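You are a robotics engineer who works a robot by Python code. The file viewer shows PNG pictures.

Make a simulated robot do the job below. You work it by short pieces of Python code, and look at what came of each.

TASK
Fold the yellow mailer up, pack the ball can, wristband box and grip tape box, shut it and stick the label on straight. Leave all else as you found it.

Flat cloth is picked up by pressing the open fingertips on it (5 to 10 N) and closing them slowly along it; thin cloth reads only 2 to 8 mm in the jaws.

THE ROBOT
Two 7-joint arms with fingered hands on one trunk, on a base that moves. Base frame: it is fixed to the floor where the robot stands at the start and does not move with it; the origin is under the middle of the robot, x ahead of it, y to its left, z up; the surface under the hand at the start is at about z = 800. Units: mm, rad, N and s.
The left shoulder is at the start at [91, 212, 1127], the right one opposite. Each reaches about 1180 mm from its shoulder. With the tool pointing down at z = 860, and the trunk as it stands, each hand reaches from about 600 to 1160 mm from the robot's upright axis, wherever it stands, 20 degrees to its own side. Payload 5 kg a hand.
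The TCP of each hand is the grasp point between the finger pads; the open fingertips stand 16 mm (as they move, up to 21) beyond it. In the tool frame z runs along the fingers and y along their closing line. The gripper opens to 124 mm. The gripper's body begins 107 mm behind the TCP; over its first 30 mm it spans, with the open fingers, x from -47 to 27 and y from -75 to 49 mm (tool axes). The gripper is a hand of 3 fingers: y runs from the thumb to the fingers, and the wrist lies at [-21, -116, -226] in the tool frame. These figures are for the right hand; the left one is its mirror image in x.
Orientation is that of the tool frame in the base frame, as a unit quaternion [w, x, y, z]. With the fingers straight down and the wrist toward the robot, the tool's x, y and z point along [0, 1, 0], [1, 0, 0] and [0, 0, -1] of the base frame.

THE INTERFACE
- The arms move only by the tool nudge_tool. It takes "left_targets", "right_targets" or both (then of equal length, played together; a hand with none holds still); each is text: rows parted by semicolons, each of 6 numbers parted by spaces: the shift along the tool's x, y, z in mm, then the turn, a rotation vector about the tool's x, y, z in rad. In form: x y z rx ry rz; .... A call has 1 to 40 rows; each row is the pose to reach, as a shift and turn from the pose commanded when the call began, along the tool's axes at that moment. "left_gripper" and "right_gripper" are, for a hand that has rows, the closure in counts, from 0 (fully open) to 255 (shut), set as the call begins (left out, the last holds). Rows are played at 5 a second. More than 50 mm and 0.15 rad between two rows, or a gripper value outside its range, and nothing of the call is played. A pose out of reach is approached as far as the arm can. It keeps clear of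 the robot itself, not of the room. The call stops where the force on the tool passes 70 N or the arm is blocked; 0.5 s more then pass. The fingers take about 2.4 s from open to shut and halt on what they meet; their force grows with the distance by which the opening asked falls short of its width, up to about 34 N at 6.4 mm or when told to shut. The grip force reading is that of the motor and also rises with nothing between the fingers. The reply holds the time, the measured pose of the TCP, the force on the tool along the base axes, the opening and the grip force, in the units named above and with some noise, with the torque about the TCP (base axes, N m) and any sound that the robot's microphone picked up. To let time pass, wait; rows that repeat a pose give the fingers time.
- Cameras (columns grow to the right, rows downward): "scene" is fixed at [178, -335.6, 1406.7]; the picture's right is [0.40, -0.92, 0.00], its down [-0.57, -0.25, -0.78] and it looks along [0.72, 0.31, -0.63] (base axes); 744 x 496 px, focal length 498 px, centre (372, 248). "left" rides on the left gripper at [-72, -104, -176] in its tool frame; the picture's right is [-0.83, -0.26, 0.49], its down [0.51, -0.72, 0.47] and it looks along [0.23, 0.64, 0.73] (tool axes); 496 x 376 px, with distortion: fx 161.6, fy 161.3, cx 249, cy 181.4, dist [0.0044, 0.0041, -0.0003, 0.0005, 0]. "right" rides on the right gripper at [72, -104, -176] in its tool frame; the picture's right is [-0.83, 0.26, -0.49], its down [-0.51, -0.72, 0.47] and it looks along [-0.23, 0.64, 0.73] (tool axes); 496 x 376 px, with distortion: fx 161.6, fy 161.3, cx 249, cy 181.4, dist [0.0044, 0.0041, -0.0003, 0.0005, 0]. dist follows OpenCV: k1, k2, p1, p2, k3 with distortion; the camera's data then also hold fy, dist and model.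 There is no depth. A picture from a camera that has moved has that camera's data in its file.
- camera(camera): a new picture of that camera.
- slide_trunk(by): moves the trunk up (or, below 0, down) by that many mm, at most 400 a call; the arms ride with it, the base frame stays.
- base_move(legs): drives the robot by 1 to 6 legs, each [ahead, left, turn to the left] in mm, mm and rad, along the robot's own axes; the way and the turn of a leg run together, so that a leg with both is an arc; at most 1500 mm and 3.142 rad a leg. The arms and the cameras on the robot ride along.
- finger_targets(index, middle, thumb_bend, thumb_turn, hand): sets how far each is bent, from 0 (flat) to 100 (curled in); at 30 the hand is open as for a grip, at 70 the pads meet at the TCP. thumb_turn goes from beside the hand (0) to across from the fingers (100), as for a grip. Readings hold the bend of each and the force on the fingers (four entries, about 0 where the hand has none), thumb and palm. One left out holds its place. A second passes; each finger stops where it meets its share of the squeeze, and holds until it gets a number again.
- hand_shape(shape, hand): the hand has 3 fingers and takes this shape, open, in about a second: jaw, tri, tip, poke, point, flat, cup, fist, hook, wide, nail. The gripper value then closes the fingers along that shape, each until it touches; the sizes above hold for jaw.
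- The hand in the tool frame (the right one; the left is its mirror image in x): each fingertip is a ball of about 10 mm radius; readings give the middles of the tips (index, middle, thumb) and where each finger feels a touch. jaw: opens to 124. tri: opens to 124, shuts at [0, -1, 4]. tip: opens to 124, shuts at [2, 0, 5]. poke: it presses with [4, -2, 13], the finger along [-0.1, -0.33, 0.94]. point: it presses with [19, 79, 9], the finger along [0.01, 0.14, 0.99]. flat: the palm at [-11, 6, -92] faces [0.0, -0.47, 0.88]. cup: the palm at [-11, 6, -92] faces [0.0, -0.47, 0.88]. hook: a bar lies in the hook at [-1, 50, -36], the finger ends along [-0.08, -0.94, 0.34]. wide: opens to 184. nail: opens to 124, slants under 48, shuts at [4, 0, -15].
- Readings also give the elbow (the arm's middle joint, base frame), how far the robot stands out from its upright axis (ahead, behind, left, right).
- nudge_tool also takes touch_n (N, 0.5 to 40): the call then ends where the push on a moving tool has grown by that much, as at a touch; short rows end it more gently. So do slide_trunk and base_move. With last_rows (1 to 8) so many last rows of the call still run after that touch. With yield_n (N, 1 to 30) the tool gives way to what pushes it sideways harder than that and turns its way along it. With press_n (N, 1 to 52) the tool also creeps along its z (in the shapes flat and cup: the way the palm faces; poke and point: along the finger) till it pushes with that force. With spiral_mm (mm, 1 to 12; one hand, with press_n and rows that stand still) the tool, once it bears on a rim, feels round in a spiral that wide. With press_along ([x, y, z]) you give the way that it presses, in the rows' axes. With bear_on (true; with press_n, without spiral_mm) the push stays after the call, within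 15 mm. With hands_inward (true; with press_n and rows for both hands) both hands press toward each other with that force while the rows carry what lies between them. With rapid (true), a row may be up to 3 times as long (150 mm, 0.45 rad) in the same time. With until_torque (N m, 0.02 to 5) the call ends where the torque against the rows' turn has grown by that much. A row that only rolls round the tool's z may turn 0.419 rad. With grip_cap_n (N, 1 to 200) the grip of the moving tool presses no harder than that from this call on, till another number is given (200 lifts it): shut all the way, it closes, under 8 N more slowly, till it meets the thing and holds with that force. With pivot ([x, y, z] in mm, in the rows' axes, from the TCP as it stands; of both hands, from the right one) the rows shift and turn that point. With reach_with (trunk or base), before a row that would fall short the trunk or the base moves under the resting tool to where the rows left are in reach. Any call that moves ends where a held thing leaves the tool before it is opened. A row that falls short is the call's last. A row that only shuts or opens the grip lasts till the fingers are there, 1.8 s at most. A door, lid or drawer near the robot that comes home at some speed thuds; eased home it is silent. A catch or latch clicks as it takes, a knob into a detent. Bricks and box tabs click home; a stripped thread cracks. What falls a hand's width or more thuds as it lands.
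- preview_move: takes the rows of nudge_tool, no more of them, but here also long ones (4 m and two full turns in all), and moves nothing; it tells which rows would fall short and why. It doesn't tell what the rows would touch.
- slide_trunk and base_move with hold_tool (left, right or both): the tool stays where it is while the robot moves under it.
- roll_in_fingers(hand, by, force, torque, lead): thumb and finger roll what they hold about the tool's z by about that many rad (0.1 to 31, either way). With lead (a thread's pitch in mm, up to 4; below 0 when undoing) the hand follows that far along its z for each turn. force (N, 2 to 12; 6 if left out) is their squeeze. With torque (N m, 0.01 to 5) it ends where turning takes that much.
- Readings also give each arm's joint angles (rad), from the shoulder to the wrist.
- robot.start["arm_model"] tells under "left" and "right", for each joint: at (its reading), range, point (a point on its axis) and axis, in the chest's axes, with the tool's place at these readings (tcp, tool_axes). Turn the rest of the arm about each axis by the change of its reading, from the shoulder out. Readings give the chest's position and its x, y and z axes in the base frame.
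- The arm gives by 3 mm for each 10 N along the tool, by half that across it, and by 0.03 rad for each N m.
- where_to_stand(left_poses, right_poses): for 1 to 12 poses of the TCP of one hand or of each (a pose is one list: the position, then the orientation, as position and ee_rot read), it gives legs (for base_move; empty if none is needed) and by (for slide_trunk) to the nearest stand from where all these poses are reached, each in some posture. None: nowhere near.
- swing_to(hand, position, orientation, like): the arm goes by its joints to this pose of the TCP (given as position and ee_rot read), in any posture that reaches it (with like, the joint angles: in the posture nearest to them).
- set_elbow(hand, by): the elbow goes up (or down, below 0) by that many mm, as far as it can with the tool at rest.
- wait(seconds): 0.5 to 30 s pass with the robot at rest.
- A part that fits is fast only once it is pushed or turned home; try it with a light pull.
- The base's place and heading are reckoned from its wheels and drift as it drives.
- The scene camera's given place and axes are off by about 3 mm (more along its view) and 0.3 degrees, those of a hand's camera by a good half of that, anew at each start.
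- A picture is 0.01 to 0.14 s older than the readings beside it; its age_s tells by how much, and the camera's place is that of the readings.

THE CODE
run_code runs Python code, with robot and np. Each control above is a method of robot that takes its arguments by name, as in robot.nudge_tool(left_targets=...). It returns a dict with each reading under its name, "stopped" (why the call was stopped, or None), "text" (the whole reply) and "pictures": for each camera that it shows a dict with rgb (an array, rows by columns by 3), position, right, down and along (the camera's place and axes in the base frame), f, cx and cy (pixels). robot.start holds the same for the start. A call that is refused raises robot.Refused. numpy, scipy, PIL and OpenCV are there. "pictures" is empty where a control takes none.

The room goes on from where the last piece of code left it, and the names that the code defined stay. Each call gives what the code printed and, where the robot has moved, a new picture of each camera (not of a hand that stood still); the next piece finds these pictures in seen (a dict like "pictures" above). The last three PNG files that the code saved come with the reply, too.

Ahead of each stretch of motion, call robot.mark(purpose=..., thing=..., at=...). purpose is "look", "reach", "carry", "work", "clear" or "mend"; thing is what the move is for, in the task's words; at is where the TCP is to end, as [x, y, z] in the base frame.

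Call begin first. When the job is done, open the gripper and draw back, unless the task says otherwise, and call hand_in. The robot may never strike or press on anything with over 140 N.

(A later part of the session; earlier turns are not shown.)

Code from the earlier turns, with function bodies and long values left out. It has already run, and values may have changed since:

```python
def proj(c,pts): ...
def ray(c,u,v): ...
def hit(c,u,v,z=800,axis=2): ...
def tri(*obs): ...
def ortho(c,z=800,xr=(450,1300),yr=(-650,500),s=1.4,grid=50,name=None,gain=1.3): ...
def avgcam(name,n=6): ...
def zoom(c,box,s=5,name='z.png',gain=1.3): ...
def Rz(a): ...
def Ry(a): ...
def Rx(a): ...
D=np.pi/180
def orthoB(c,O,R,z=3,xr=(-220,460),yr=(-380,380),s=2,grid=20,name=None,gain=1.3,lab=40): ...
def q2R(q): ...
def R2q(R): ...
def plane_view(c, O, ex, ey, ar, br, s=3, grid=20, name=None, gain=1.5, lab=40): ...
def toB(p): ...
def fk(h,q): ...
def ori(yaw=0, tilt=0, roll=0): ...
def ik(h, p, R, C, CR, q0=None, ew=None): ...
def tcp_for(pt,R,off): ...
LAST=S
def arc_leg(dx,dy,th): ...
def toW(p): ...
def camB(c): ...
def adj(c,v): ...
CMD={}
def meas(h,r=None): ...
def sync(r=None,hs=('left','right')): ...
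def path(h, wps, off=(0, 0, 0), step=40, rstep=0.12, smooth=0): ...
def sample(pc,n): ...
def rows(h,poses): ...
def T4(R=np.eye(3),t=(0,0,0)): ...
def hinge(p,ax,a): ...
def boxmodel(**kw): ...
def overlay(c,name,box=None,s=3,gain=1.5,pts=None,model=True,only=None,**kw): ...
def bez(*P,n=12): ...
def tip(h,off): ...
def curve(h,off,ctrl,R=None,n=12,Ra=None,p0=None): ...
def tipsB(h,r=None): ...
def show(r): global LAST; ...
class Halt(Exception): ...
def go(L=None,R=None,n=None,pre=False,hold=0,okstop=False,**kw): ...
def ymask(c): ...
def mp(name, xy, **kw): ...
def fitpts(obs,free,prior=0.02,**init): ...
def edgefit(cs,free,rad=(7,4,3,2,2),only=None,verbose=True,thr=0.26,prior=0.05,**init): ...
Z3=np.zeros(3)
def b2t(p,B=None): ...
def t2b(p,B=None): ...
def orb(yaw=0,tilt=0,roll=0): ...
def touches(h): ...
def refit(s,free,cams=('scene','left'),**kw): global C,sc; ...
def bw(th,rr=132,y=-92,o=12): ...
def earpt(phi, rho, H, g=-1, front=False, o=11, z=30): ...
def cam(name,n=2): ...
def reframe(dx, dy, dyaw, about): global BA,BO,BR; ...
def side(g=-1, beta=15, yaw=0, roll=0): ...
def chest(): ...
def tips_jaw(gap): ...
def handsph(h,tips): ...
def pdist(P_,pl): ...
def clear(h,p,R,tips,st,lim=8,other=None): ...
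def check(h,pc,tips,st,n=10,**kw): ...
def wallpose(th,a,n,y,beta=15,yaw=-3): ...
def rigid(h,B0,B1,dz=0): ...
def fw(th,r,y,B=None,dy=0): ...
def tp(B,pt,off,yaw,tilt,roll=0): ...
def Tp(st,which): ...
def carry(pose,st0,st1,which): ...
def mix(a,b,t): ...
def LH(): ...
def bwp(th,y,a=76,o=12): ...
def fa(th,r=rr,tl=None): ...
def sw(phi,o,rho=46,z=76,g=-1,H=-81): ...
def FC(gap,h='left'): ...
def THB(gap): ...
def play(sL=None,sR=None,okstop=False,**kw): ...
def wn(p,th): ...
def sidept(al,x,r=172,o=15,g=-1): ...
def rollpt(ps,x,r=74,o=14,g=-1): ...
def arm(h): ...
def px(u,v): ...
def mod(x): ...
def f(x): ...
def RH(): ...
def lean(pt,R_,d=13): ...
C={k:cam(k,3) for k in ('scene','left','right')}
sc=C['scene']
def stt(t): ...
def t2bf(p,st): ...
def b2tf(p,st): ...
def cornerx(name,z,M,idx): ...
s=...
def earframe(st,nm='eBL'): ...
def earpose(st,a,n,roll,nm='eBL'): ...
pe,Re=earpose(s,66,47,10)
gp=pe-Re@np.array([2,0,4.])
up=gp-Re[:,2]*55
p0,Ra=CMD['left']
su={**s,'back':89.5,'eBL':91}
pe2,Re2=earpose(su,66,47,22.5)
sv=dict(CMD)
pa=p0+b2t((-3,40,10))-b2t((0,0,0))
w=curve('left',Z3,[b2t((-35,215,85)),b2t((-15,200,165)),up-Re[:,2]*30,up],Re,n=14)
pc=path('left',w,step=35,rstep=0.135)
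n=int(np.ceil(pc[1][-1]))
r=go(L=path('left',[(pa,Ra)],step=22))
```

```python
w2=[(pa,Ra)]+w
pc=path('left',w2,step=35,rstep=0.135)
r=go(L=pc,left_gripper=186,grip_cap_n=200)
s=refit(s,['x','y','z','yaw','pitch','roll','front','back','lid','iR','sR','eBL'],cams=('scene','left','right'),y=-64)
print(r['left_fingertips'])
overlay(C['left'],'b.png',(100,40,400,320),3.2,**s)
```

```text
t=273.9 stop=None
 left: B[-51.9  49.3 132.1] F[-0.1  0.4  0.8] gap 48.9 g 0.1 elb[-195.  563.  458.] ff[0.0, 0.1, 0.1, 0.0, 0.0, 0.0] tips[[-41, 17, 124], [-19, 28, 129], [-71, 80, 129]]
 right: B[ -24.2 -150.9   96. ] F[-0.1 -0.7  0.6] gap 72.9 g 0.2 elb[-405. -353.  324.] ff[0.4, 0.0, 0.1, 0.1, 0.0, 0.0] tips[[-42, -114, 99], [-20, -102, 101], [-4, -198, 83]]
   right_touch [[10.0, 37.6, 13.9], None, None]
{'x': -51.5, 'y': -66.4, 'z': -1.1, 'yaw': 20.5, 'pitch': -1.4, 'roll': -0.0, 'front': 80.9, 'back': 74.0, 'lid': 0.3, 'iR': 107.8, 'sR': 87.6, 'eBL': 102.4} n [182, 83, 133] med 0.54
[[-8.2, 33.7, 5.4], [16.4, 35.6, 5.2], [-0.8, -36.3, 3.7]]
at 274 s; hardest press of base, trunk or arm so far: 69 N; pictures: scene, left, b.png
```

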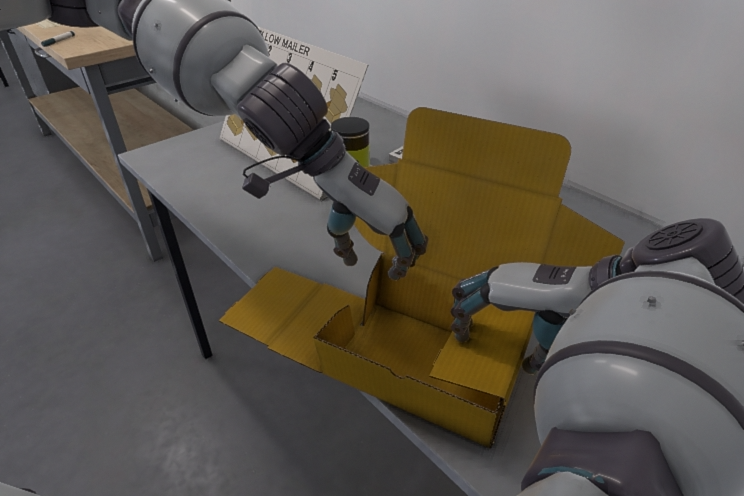

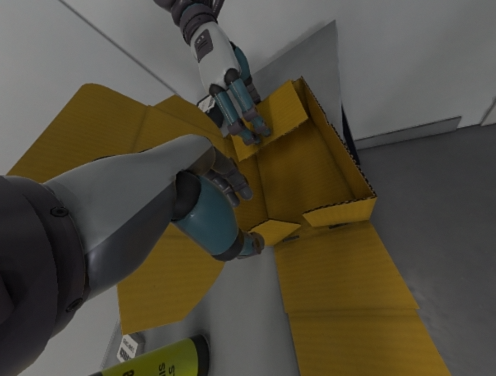

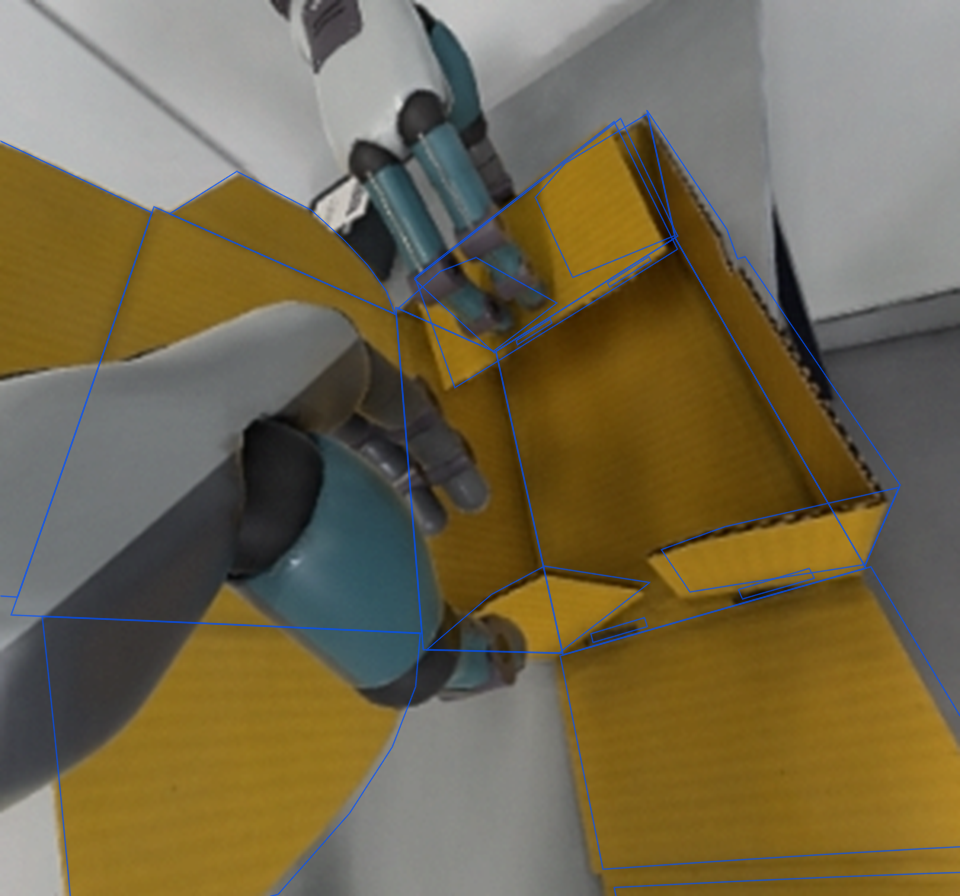

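```python
BX=dict(x=s['x'],y=s['y'],yaw=s['yaw'])
pe,Re=earpose(s,66,49,9);gp=pe-Re@np.array([2,0,4.])
robot.mark(purpose='reach',thing='left back ear of the mailer',at=toW(gp).tolist())
r=go(L=path('left',[(gp-Re[:,2]*28,Re),(gp,Re)],step=22),left_gripper=218)
r=play([CMD['left']],None,left_gripper=255)
print(r['left_fingertips'],touches('left'))
s=refit(s,['x','y','z','yaw','pitch','roll','front','back','lid','iR','sR','eBL'],cams=('scene','left','right'))
overlay(sc,'a.png',(200,80,640,460),2.6,**s)
```

```text
t=275.1 stop=None
 left: B[-47.4  60.2  81.5] F[-0.5  0.3  0.4] gap 28.9 g 13.8 elb[-196.  560.  428.] ff[0.0, 0.1, 0.1, 0.0, 0.0, 0.0] tips[[-43, 40, 75], [-23, 51, 79], [-58, 76, 80]]
 right: B[ -24.1 -150.6   96.5] F[-0.4  0.1  0.7] gap 72.9 g 0.0 elb[-411. -353.  326.] ff[0.6, 0.0, 0.0, 0.1, 0.1, 0.1] tips[[-43, -114, 101], [-20, -101, 101], [-4, -198, 83]]
   right_touch [[12.7, 39.4, 15.7], None, None]
t=276.8 stop=None
 left: B[-47.5  60.   81.7] F[ 0.  -0.3  0.3] gap 0.1 g 34.0 elb[-196.  560.  428.] ff[20.6, 11.2, 0.1, 0.0, 31.2, 0.0] tips[[-49, 50, 75], [-31, 63, 78], [-54, 68, 79]]
 right: B[ -24.1 -150.5   96.3] F[-0.2  0.5 -0.1] gap 73.0 g 0.0 elb[-406. -349.  326.] ff[0.6, 0.0, 0.1, 0.0, 0.1, 0.0] tips[[-43, -114, 100], [-20, -101, 101], [-4, -198, 83]]
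   left_mean force [-0.31, 0.08, 0.28]
   left_touch [[-7.8, 0.0, 4.0], [15.1, 1.1, 5.7], [-0.3, -2.4, 2.5]]
   right_mean force [0.16, 0.06, 0.47]
   right_touch [[13.2, 39.8, 14.7], None, None]
[[-7.6, 7.6, 4.7], [14.7, 6.5, 5.8], [-1.3, -10.3, 2.7]] [[-54.0, 56.0, 77.0], [-34.0, 68.0, 78.0], [-49.0, 62.0, 79.0]]
{'x': -52.2, 'y': -67.1, 'z': -0.0, 'yaw': 20.3, 'pitch': -1.6, 'roll': 0.0, 'front': 81.4, 'back': 72.8, 'lid': 2.1, 'iR': 109.2, 'sR': 88.0, 'eBL': 102.6} n [181, 79, 131] med 0.54
at 277 s; hardest press of base, trunk or arm so far: 69 N; pictures: scene, left, a.png
```

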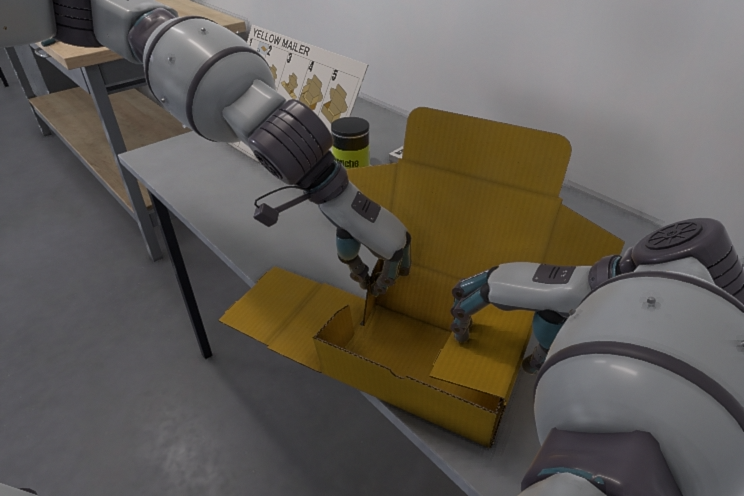

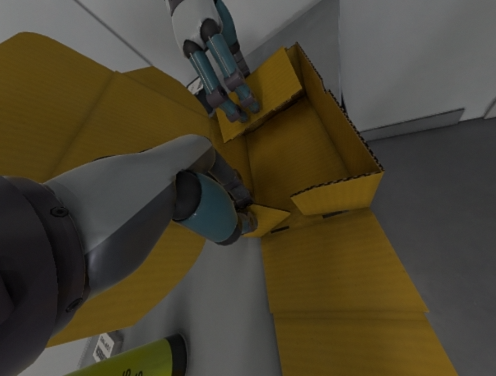

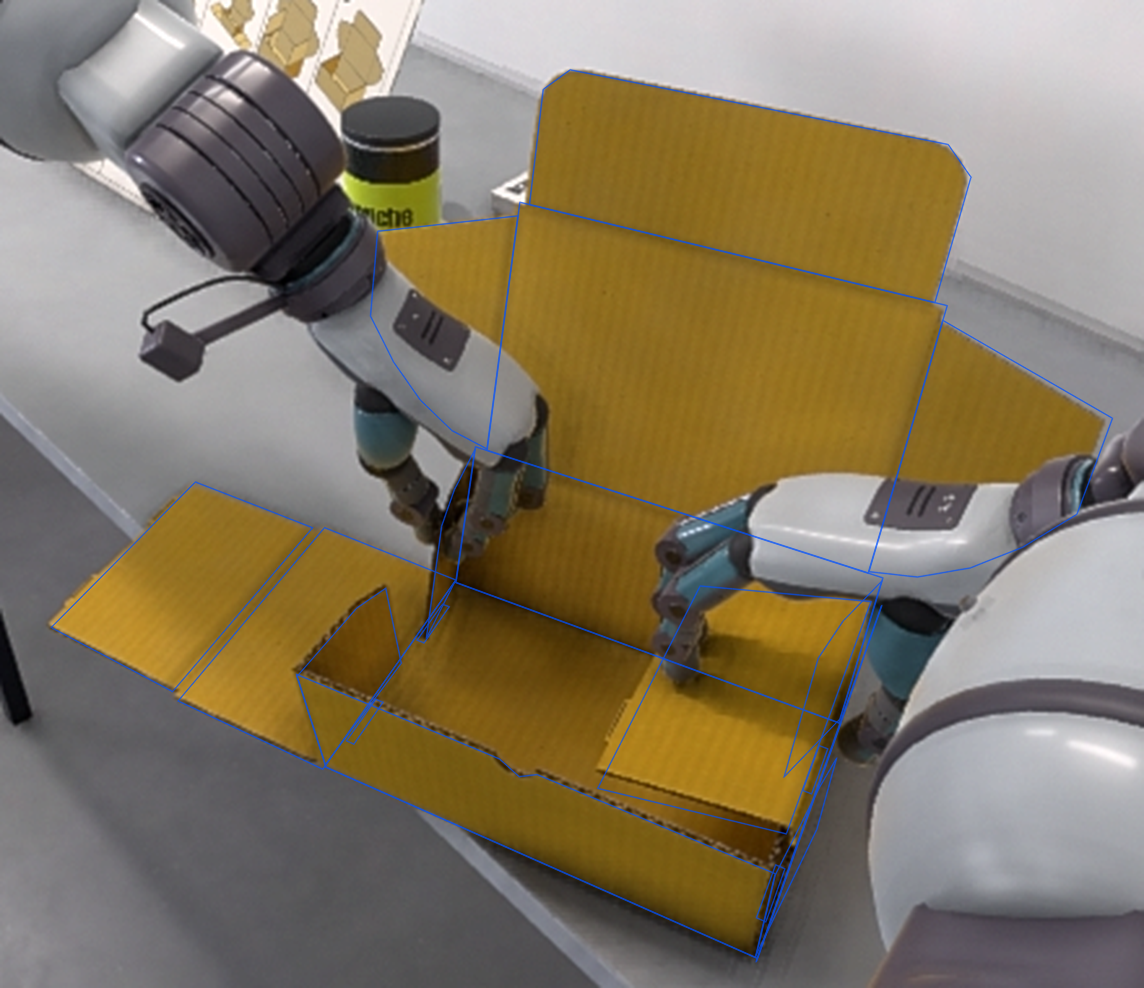

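```python
def Tear(st,nm='eBL'):
    o,ea,en=earframe(st,nm);return T4(np.stack([ea,en,np.cross(ea,en)],1),o)
def carryE(pose,a,b):
    M=Tear(b)@np.linalg.inv(Tear(a));return M[:3,:3]@pose[0]+M[:3,3],M[:3,:3]@pose[1]
su={**s,'back':s['back']+14.5,'eBL':95}
N=6;sL=[carryE(CMD['left'],s,mix(s,su,(i+1)/N)) for i in range(N)]
robot.mark(purpose='work',thing='back wall of the mailer',at=toW(sL[-1][0]).tolist())
r=play(sL+[sL[-1]],None)
s=refit(su,['x','y','z','yaw','pitch','roll','front','back','lid','iR','sR','eBL'],cams=('scene','left','right'))
print(r['left_ft_torque'],[t2bf(t,s).round(1) for t in tipsB('right')])
overlay(sc,'a.png',(200,80,640,460),2.6,**s)
overlay(C['right'],'c.png',(100,50,400,320),3.4,**s)
```

```text
t=278.5 stop=None
 left: B[-70.   57.9  72.8] F[-0.4  0.2  0.4] gap 0.1 g 33.8 elb[-197.  558.  423.] ff[21.3, 10.7, 0.0, 0.0, 32.2, 0.1] tips[[-71, 50, 66], [-53, 58, 74], [-73, 67, 70]]
 right: B[ -24.3 -150.7   96. ] F[-0.2 -0.4  0.5] gap 72.8 g 0.1 elb[-407. -351.  325.] ff[0.1, 0.3, 0.0, 0.0, 0.5, 0.1] tips[[-42, -113, 100], [-20, -102, 101], [-4, -198, 83]]
   left_touch [[-7.8, 0.4, 4.1], [13.2, 0.1, 4.4], [0.3, -3.0, 3.3]]
   right_touch [None, [-20.1, 46.3, 17.3], [-7.4, -42.0, 4.3]]
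  off by left [-3.3  0.1  0.7]
{'x': -54.1, 'y': -66.9, 'z': 0.1, 'yaw': 20.7, 'pitch': -1.3, 'roll': -0.1, 'front': 81.6, 'back': 88.4, 'lid': -2.3, 'iR': 111.6, 'sR': 87.2, 'eBL': 94.2} n [167, 127, 131] med 0.55
[0.0, 0.11, 0.03] [array([ -2.7, -48. ,  99.6]), array([ 21.8, -44.6, 100.2]), array([   2.4, -140.6,   82.5])]
at 279 s; hardest press of base, trunk or arm so far: 69 N; pictures: scene, left, a.png, c.png
```

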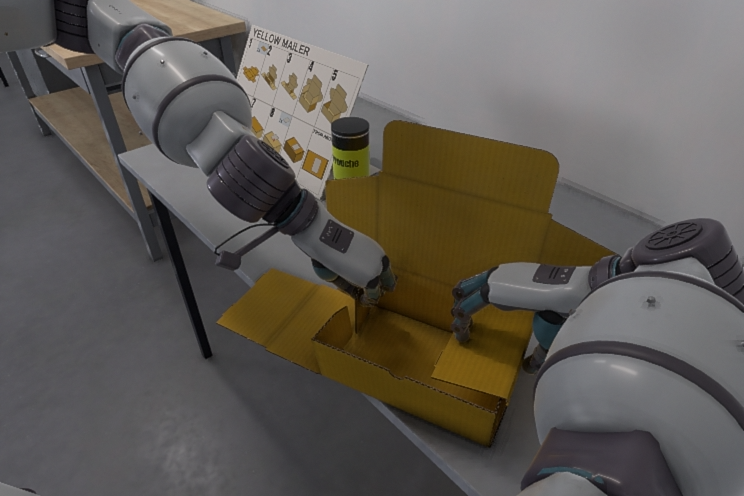

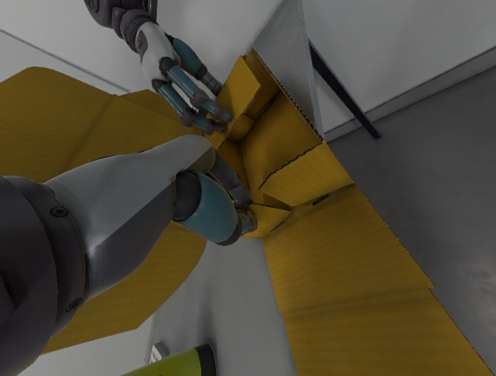

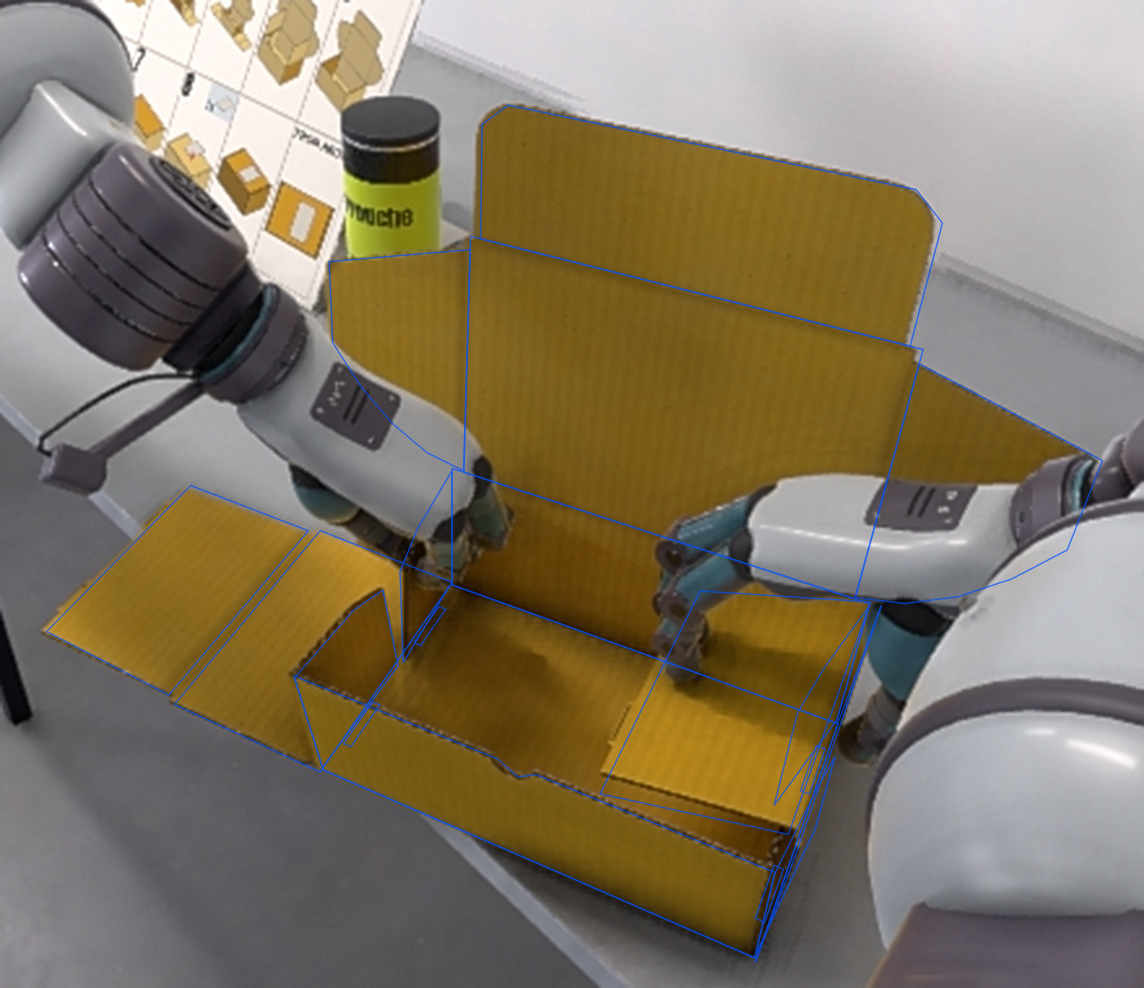

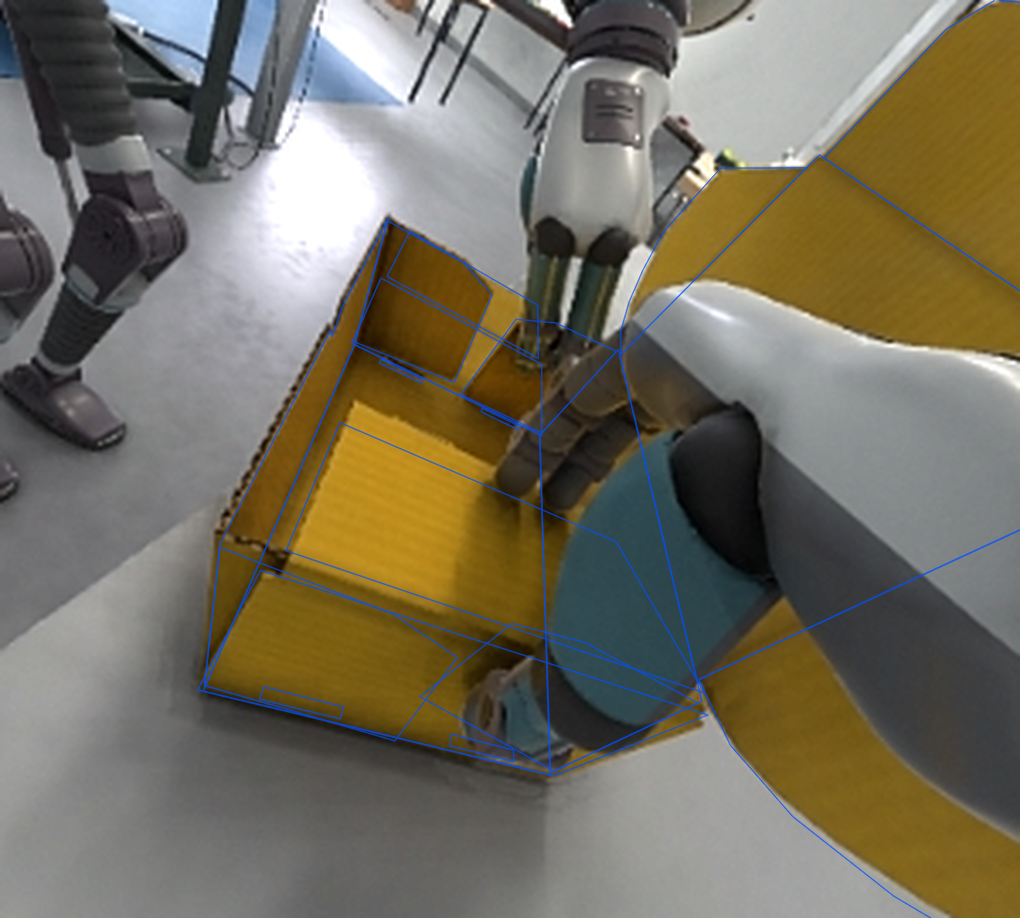

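```python
sync()
BX=dict(x=s['x']-1,y=s['y'],yaw=s['yaw'])
off=FC(54,'right');Rr=orb(90,9)
robot.mark(purpose='work',thing='right inner wall of the mailer',at=toW(b2t((4,-103,55))).tolist())
p1=b2t((7,-67,90))-Rr@off
print(t2b(CMD['right'][0]),t2b(p1),t2b(p1+Rr@THB(54)))
r=go(R=path('right',[(p1,Rr)]),n=2,right_gripper=143,okstop=True)
Rr2=orb(90,6);p2=b2t((7,-67.5,57))-Rr2@off
r=go(R=path('right',[(p2,Rr2)],step=6),touch_n=8)
s=refit(s,['x','y','z','yaw','pitch','roll','front','back','lid','iR','sR'],cams=('scene','left','right'),iR=135)
print([t2bf(t,s).round(1) for t in tipsB('right')])
overlay(sc,'a.png',(300,200,600,460),3.6,**s)
overlay(C['left'],'b.png',(170,60,400,260),4.5,**s)
```

```text
[ -0.77111188 -89.297949    96.        ] [   3.25       -105.09280214   93.98771801] [   3.25       -140.40180613   80.39922627]
t=279.4 stop=None
 left: B[-70.   57.9  73.1] F[ 0.3 -1.6 -0.8] gap 0.1 g 33.7 elb[-198.  557.  424.] ff[21.1, 12.3, 0.0, 0.1, 31.9, 0.0] tips[[-71, 50, 66], [-53, 58, 74], [-73, 67, 71]]
 right: B[ -15.2 -162.9   96.3] F[-0.4  3.1  4.2] gap 66.5 g 24.1 elb[-382. -332.  326.] ff[1.5, 3.2, 0.1, 0.0, 0.1, 0.1] tips[[-36, -130, 98], [-16, -119, 99], [3, -209, 85]]
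   left_touch [[-7.9, 0.0, 3.6], [14.6, 0.6, 6.0], [-0.4, -3.9, 3.1]]
   right_touch [[12.6, 38.9, 15.5], [-11.7, 39.3, 16.0], None]
t=280.7 stop=stopped in row 3 (right hand): the force on the tool changed by as much as was asked; the commanded pose now lies on the row's line, as far along as the tool got
 left: B[-68.5  59.4  72.7] F[ 0.2 -0.9  0.2] gap 0.1 g 34.5 elb[-200.  557.  420.] ff[21.0, 11.7, 0.1, 0.0, 31.6, 0.0] tips[[-69, 50, 66], [-53, 60, 74], [-73, 69, 70]]
 right: B[ -14.8 -164.6   91.4] F[1.  2.2 1.1] gap 30.2 g 2.8 elb[-382. -332.  326.] ff[2.3, 0.2, 0.0, 0.0, 1.0, 0.1] tips[[-30, -146, 89], [-9, -137, 90], [-5, -190, 84]]
   left_touch [[-7.7, 1.1, 4.0], [13.9, -1.7, 3.4], [-0.1, -2.5, 2.4]]
   right_touch [[8.1, 15.9, 11.5], None, [-0.1, -17.5, 3.8]]
   stopped in row 3 (right hand) the force on the tool changed by as much as was asked; the commanded pose now lies on the row's line, as far along as the tool got
  off by right [ 0.  -0.3 28.4]
{'x': -56.1, 'y': -61.0, 'z': 0.8, 'yaw': 20.6, 'pitch': -1.6, 'roll': -0.2, 'front': 83.3, 'back': 85.3, 'lid': 3.3, 'iR': 132.7, 'sR': 87.6} n [176, 124, 112] med 0.68
[array([ -3.5, -89.4,  88.3]), array([ 19.9, -88.4,  88. ]), array([   4.7, -138.9,   83.1])]
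at 281 s; hardest press of base, trunk or arm so far: 69 N; pictures: scene, right, a.png, b.png
```

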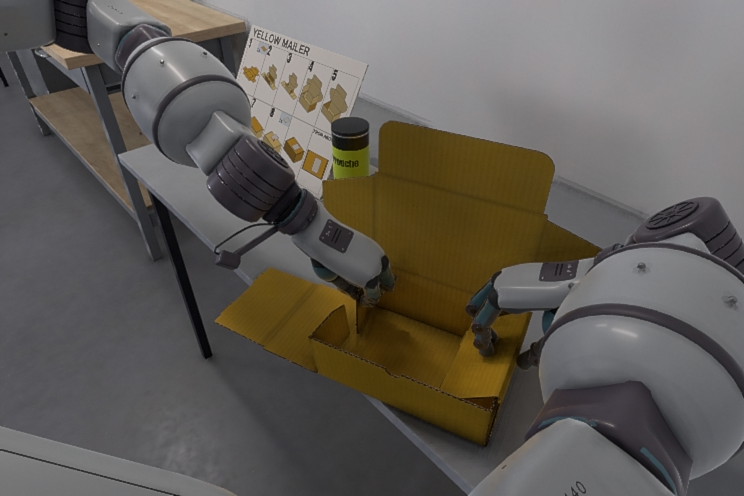

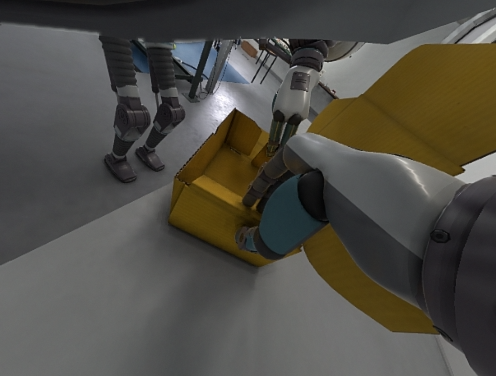

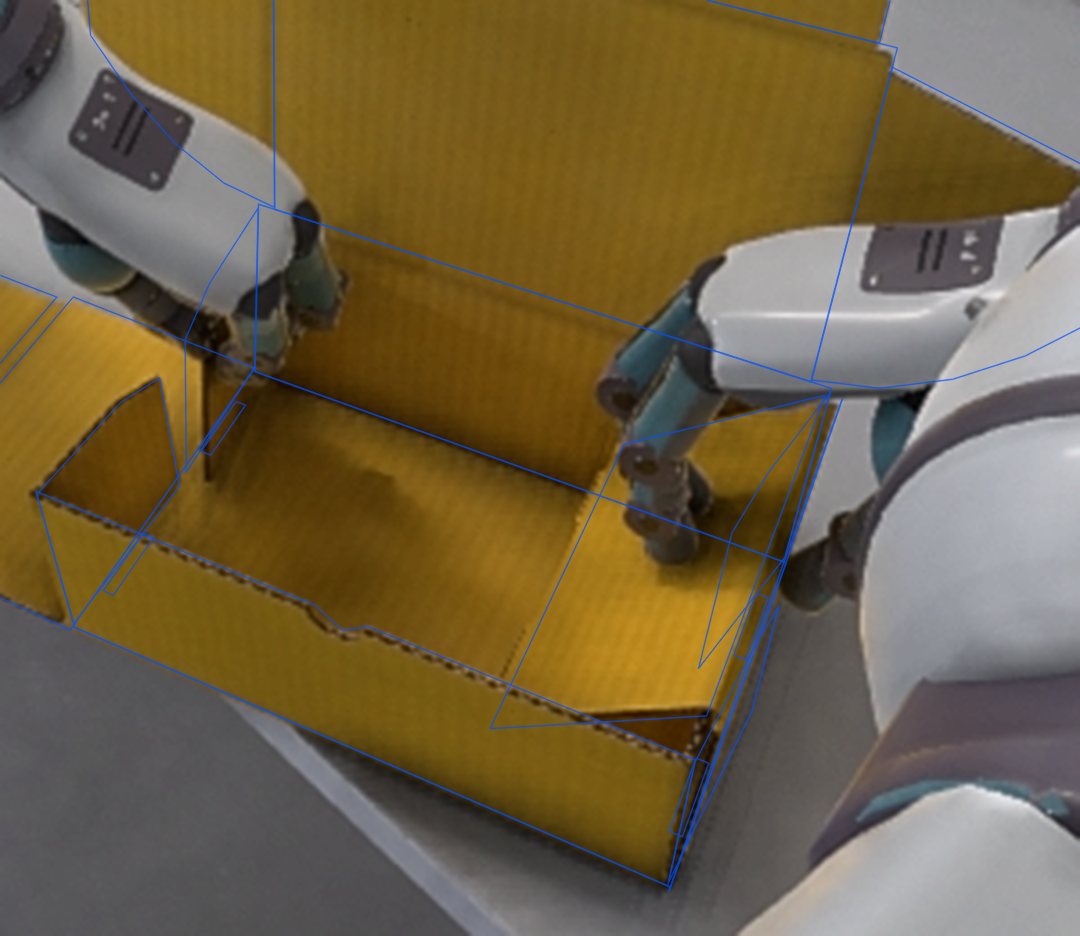

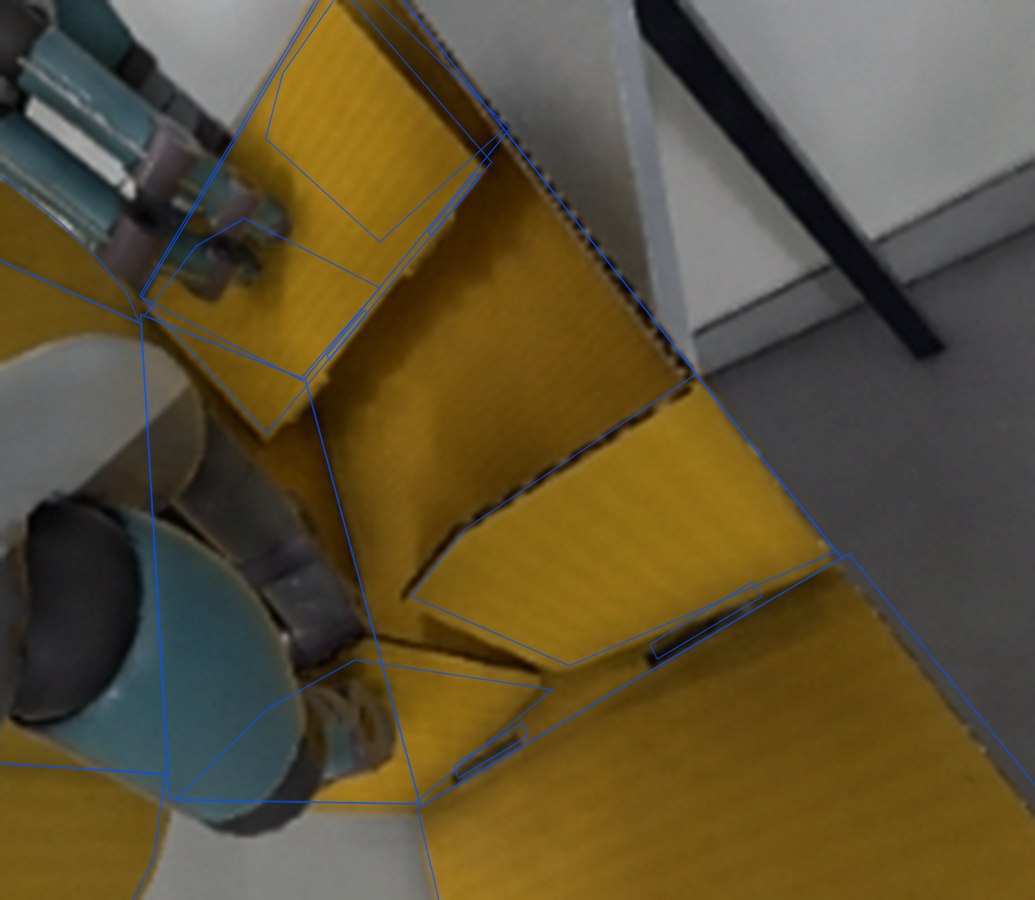

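```python
sync()
BX=dict(x=s['x']-1,y=s['y'],yaw=s['yaw'])
print(t2b(CMD['right'][0]))
Rr2=orb(90,4);p2=b2t((4,-116,60))
r=go(R=path('right',[(p2,Rr2)],step=6),touch_n=10)
s=refit(s,['x','y','z','yaw','pitch','roll','front','back','lid','iR','sR'],cams=('scene','left','right'),iR=153,back=88,lid=-1)
print([t2bf(t,s).round(1) for t in tipsB('right')])
overlay(sc,'a.png',(300,200,600,460),3.6,**s)
overlay(C['left'],'b.png',(170,40,400,240),4.5,model=False,gain=2)
```

```text
[   3.15427153 -111.81863144   91.4       ]
t=282.7 stop=None
 left: B[-68.   59.9  72. ] F[0.  0.  0.2] gap 0.1 g 34.0 elb[-198.  558.  422.] ff[20.4, 11.4, 0.0, 0.0, 31.3, 0.0] tips[[-70, 51, 65], [-53, 60, 74], [-72, 69, 69]]
 right: B[ -13.6 -167.8   62.8] F[-1.   2.8  5.5] gap 56.7 g 0.1 elb[-384. -333.  324.] ff[3.8, 1.8, 0.0, 0.1, 0.1, 0.0] tips[[-36, -135, 60], [-12, -125, 61], [0, -203, 56]]
   left_touch [[-9.2, 1.3, 3.4], [14.1, -0.7, 3.7], [-0.6, -2.8, 3.3]]
   right_touch [[9.1, 31.7, 9.0], [-16.0, 31.0, 9.0], None]
{'x': -57.0, 'y': -62.2, 'z': 0.8, 'yaw': 20.6, 'pitch': -1.0, 'roll': -0.2, 'front': 82.6, 'back': 85.9, 'lid': 2.4, 'iR': 153.2, 'sR': 87.5} n [174, 123, 93] med 0.5
[array([ -4.6, -76. ,  59.4]), array([ 21. , -74.5,  59.2]), array([   4.4, -151.8,   54.8])]
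at 283 s; hardest press of base, trunk or arm so far: 69 N; pictures: scene, right, a.png, b.png
```

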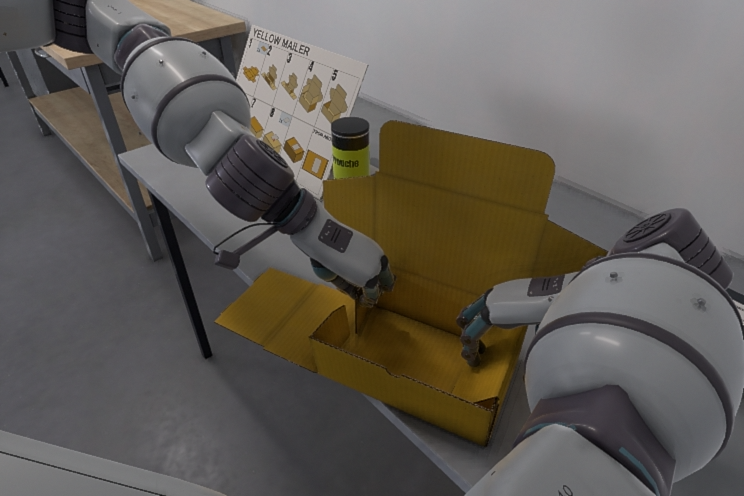

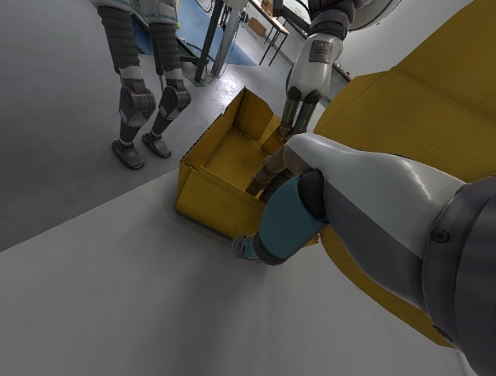

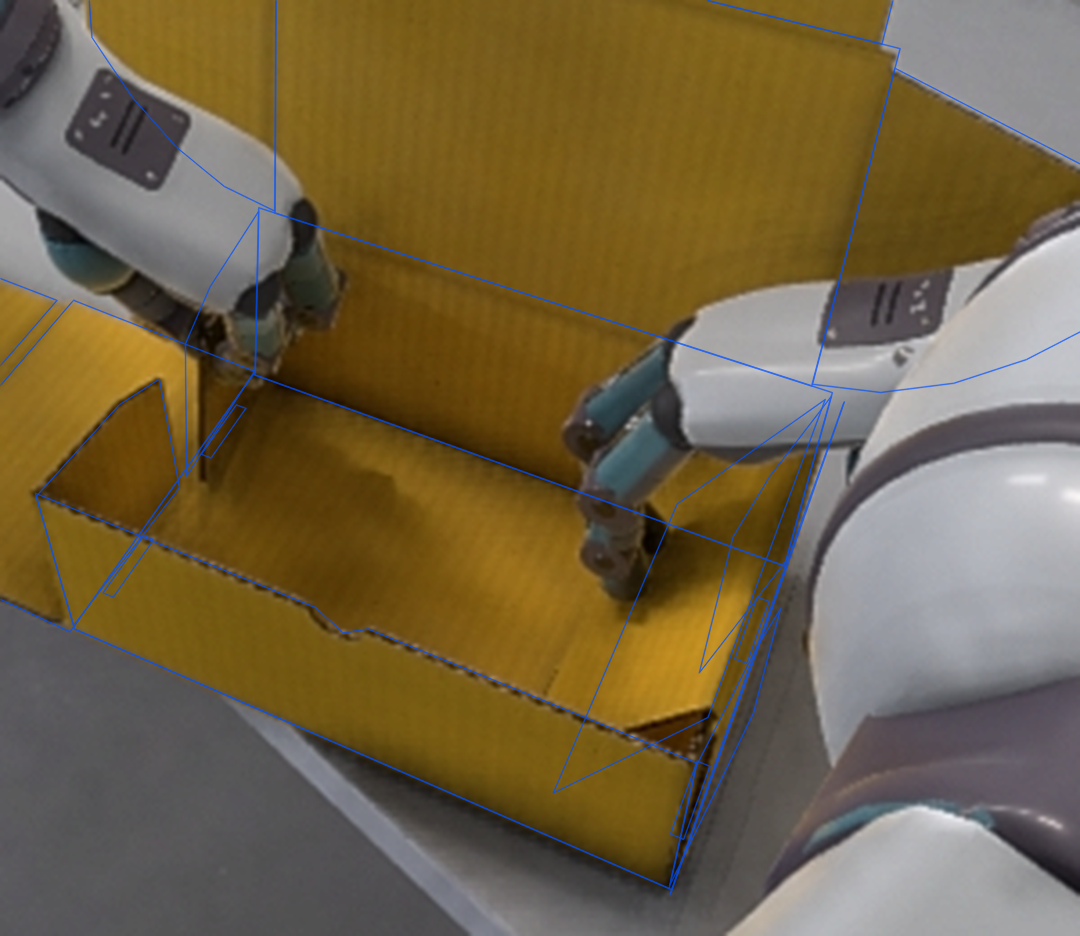

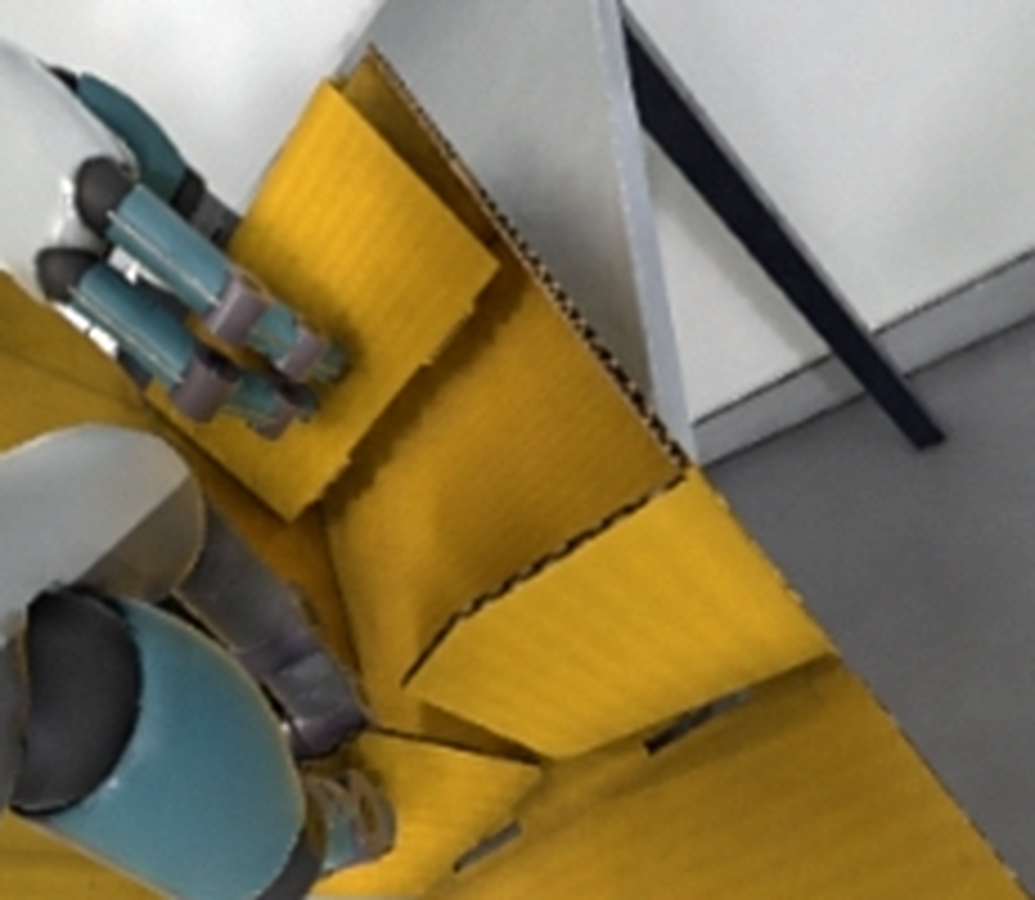

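```python
BX=dict(x=s['x']-1,y=s['y'],yaw=s['yaw'])
Rr2=orb(90,1);p2=b2t((4,-123.5,47))
robot.mark(purpose='work',thing='right inner wall of the mailer',at=toW(p2).tolist())
r=go(R=path('right',[(p2,Rr2)]),n=4,hold=3,right_gripper=255,grip_cap_n=18,okstop=True)
s=refit(s,['x','y','z','yaw','pitch','roll','front','back','lid','sR'],cams=('scene','left','right'),iR=178,back=88,lid=-1)
print([t2bf(t,s).round(1) for t in tipsB('right')])
overlay(sc,'a.png',(300,200,600,460),3.6,**s)
overlay(C['left'],'b.png',(170,40,400,240),4.5,model=False,gain=2)
```

```text
t=284.6 stop=None
 left: B[-68.6  58.   74.5] F[-0.6 -1.7  2. ] gap 0.1 g 33.8 elb[-194.  561.  423.] ff[20.0, 12.9, 0.0, 0.0, 31.2, 0.0] tips[[-72, 50, 67], [-52, 58, 75], [-72, 68, 72]]
 right: B[ -10.8 -174.8   51.7] F[-0.4  3.   6.2] gap 53.4 g 0.1 elb[-386. -334.  323.] ff[2.9, 3.5, 0.1, 0.1, 0.1, 0.0] tips[[-34, -136, 47], [-13, -125, 47], [-2, -200, 47]]
   left_mean force [-0.9, -1.51, 1.32]
   left_touch [[-8.1, 0.2, 4.0], [14.7, 0.4, 4.1], [0.5, -2.9, 2.8]]
   right_mean force [0.69, 4.17, 7.64]
   right_touch [[8.1, 38.9, 8.8], [-16.5, 39.1, 9.5], None]
  off by right [0.  1.6 4.7]
{'x': -53.0, 'y': -68.5, 'z': 2.0, 'yaw': 20.6, 'pitch': -2.1, 'roll': -0.6, 'front': 84.1, 'back': 84.8, 'lid': 2.3, 'sR': 87.8} n [162, 111, 107] med 0.52
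[array([ -4. , -70.1,  44.6]), array([ 19.4, -67.9,  44. ]), array([   3.1, -141. ,   43.3])]
at 285 s; hardest press of base, trunk or arm so far: 69 N; pictures: scene, right, a.png, b.png
```

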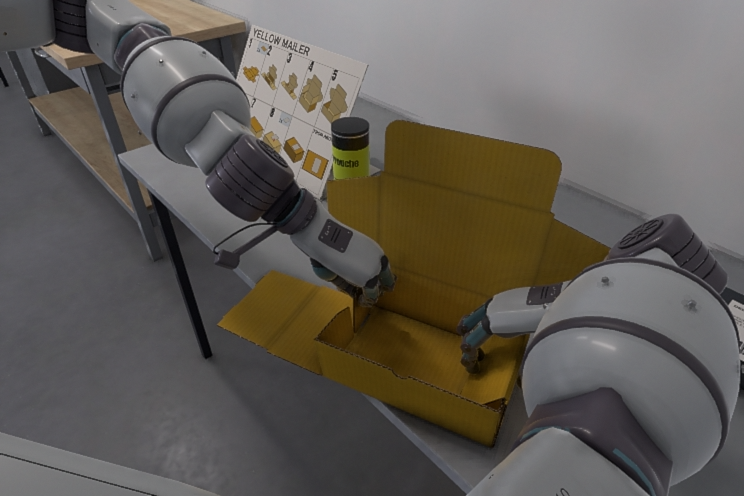

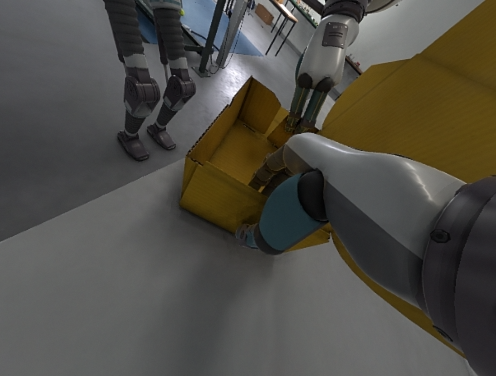

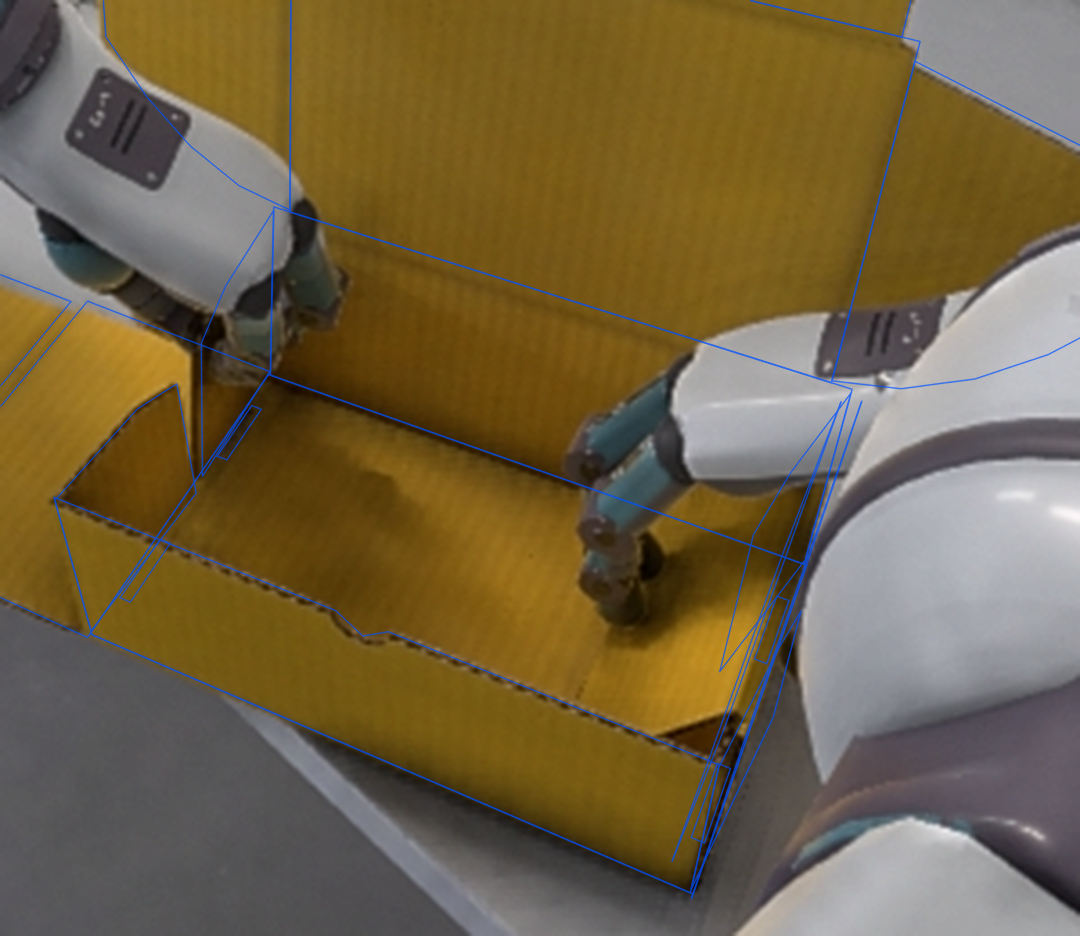

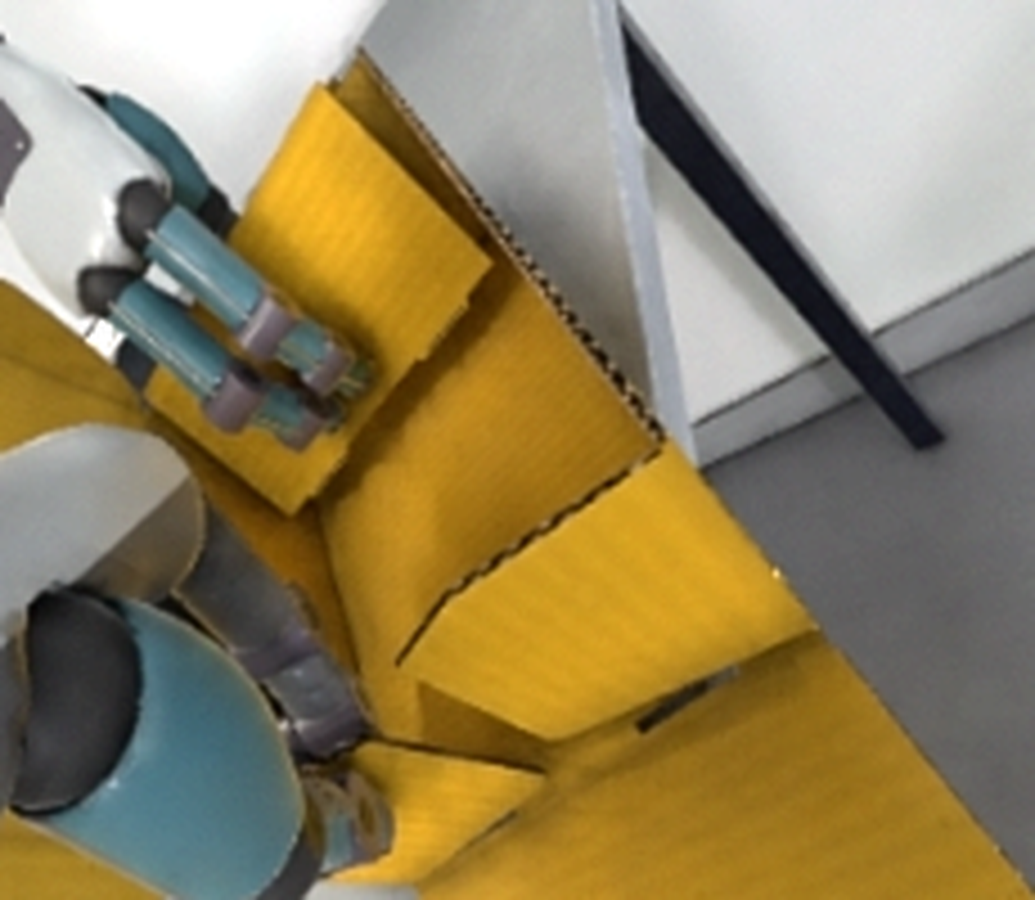

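```python
print(LAST['right_fingertips'],LAST['right_bend'])
sync(hs=['left'])
p,R_=CMD['right'];d=b2t((0,2,3))-b2t((0,0,0))
r=play(None,[(p+d,R_)]*4,right_gripper=255,okstop=True)
print(r['right_fingertips'],r['right_bend'])
```

```text
[[7.8, 44.6, 5.4], [-15.7, 46.8, 5.3], [0.6, -26.3, 4.3]] [47.0, 47.0, 61.0, 100.0]
t=286.2 stop=None
 left: B[-68.4  57.8  74.7] F[-1.5 -1.1  2.5] gap 0.1 g 33.8 elb[-197.  560.  422.] ff[19.7, 12.7, 0.0, 0.0, 31.1, 0.0] tips[[-72, 50, 68], [-51, 58, 76], [-72, 67, 72]]
 right: B[ -11.2 -173.9   49.8] F[-0.6  2.   0.8] gap 51.8 g 5.5 elb[-387. -332.  326.] ff[2.9, 0.9, 0.0, 0.1, 1.6, 0.0] tips[[-34, -135, 45], [-13, -125, 45], [-4, -194, 47]]
   left_mean force [-1.58, -0.98, 2.51]
   left_touch [[-9.2, 0.0, 3.5], [14.8, -0.1, 5.0], [-0.7, -2.7, 2.5]]
   right_mean force [0.86, 1.87, 1.45]
   right_touch [[7.6, 39.1, 8.8], [-15.8, 38.4, 10.0], [-0.1, -13.3, 2.7]]
[[7.8, 44.6, 5.4], [-15.7, 46.8, 5.3], [0.3, -21.7, 2.9]] [47.0, 47.0, 62.0, 100.0]
at 286 s; hardest press of base, trunk or arm so far: 69 N; pictures: scene
```

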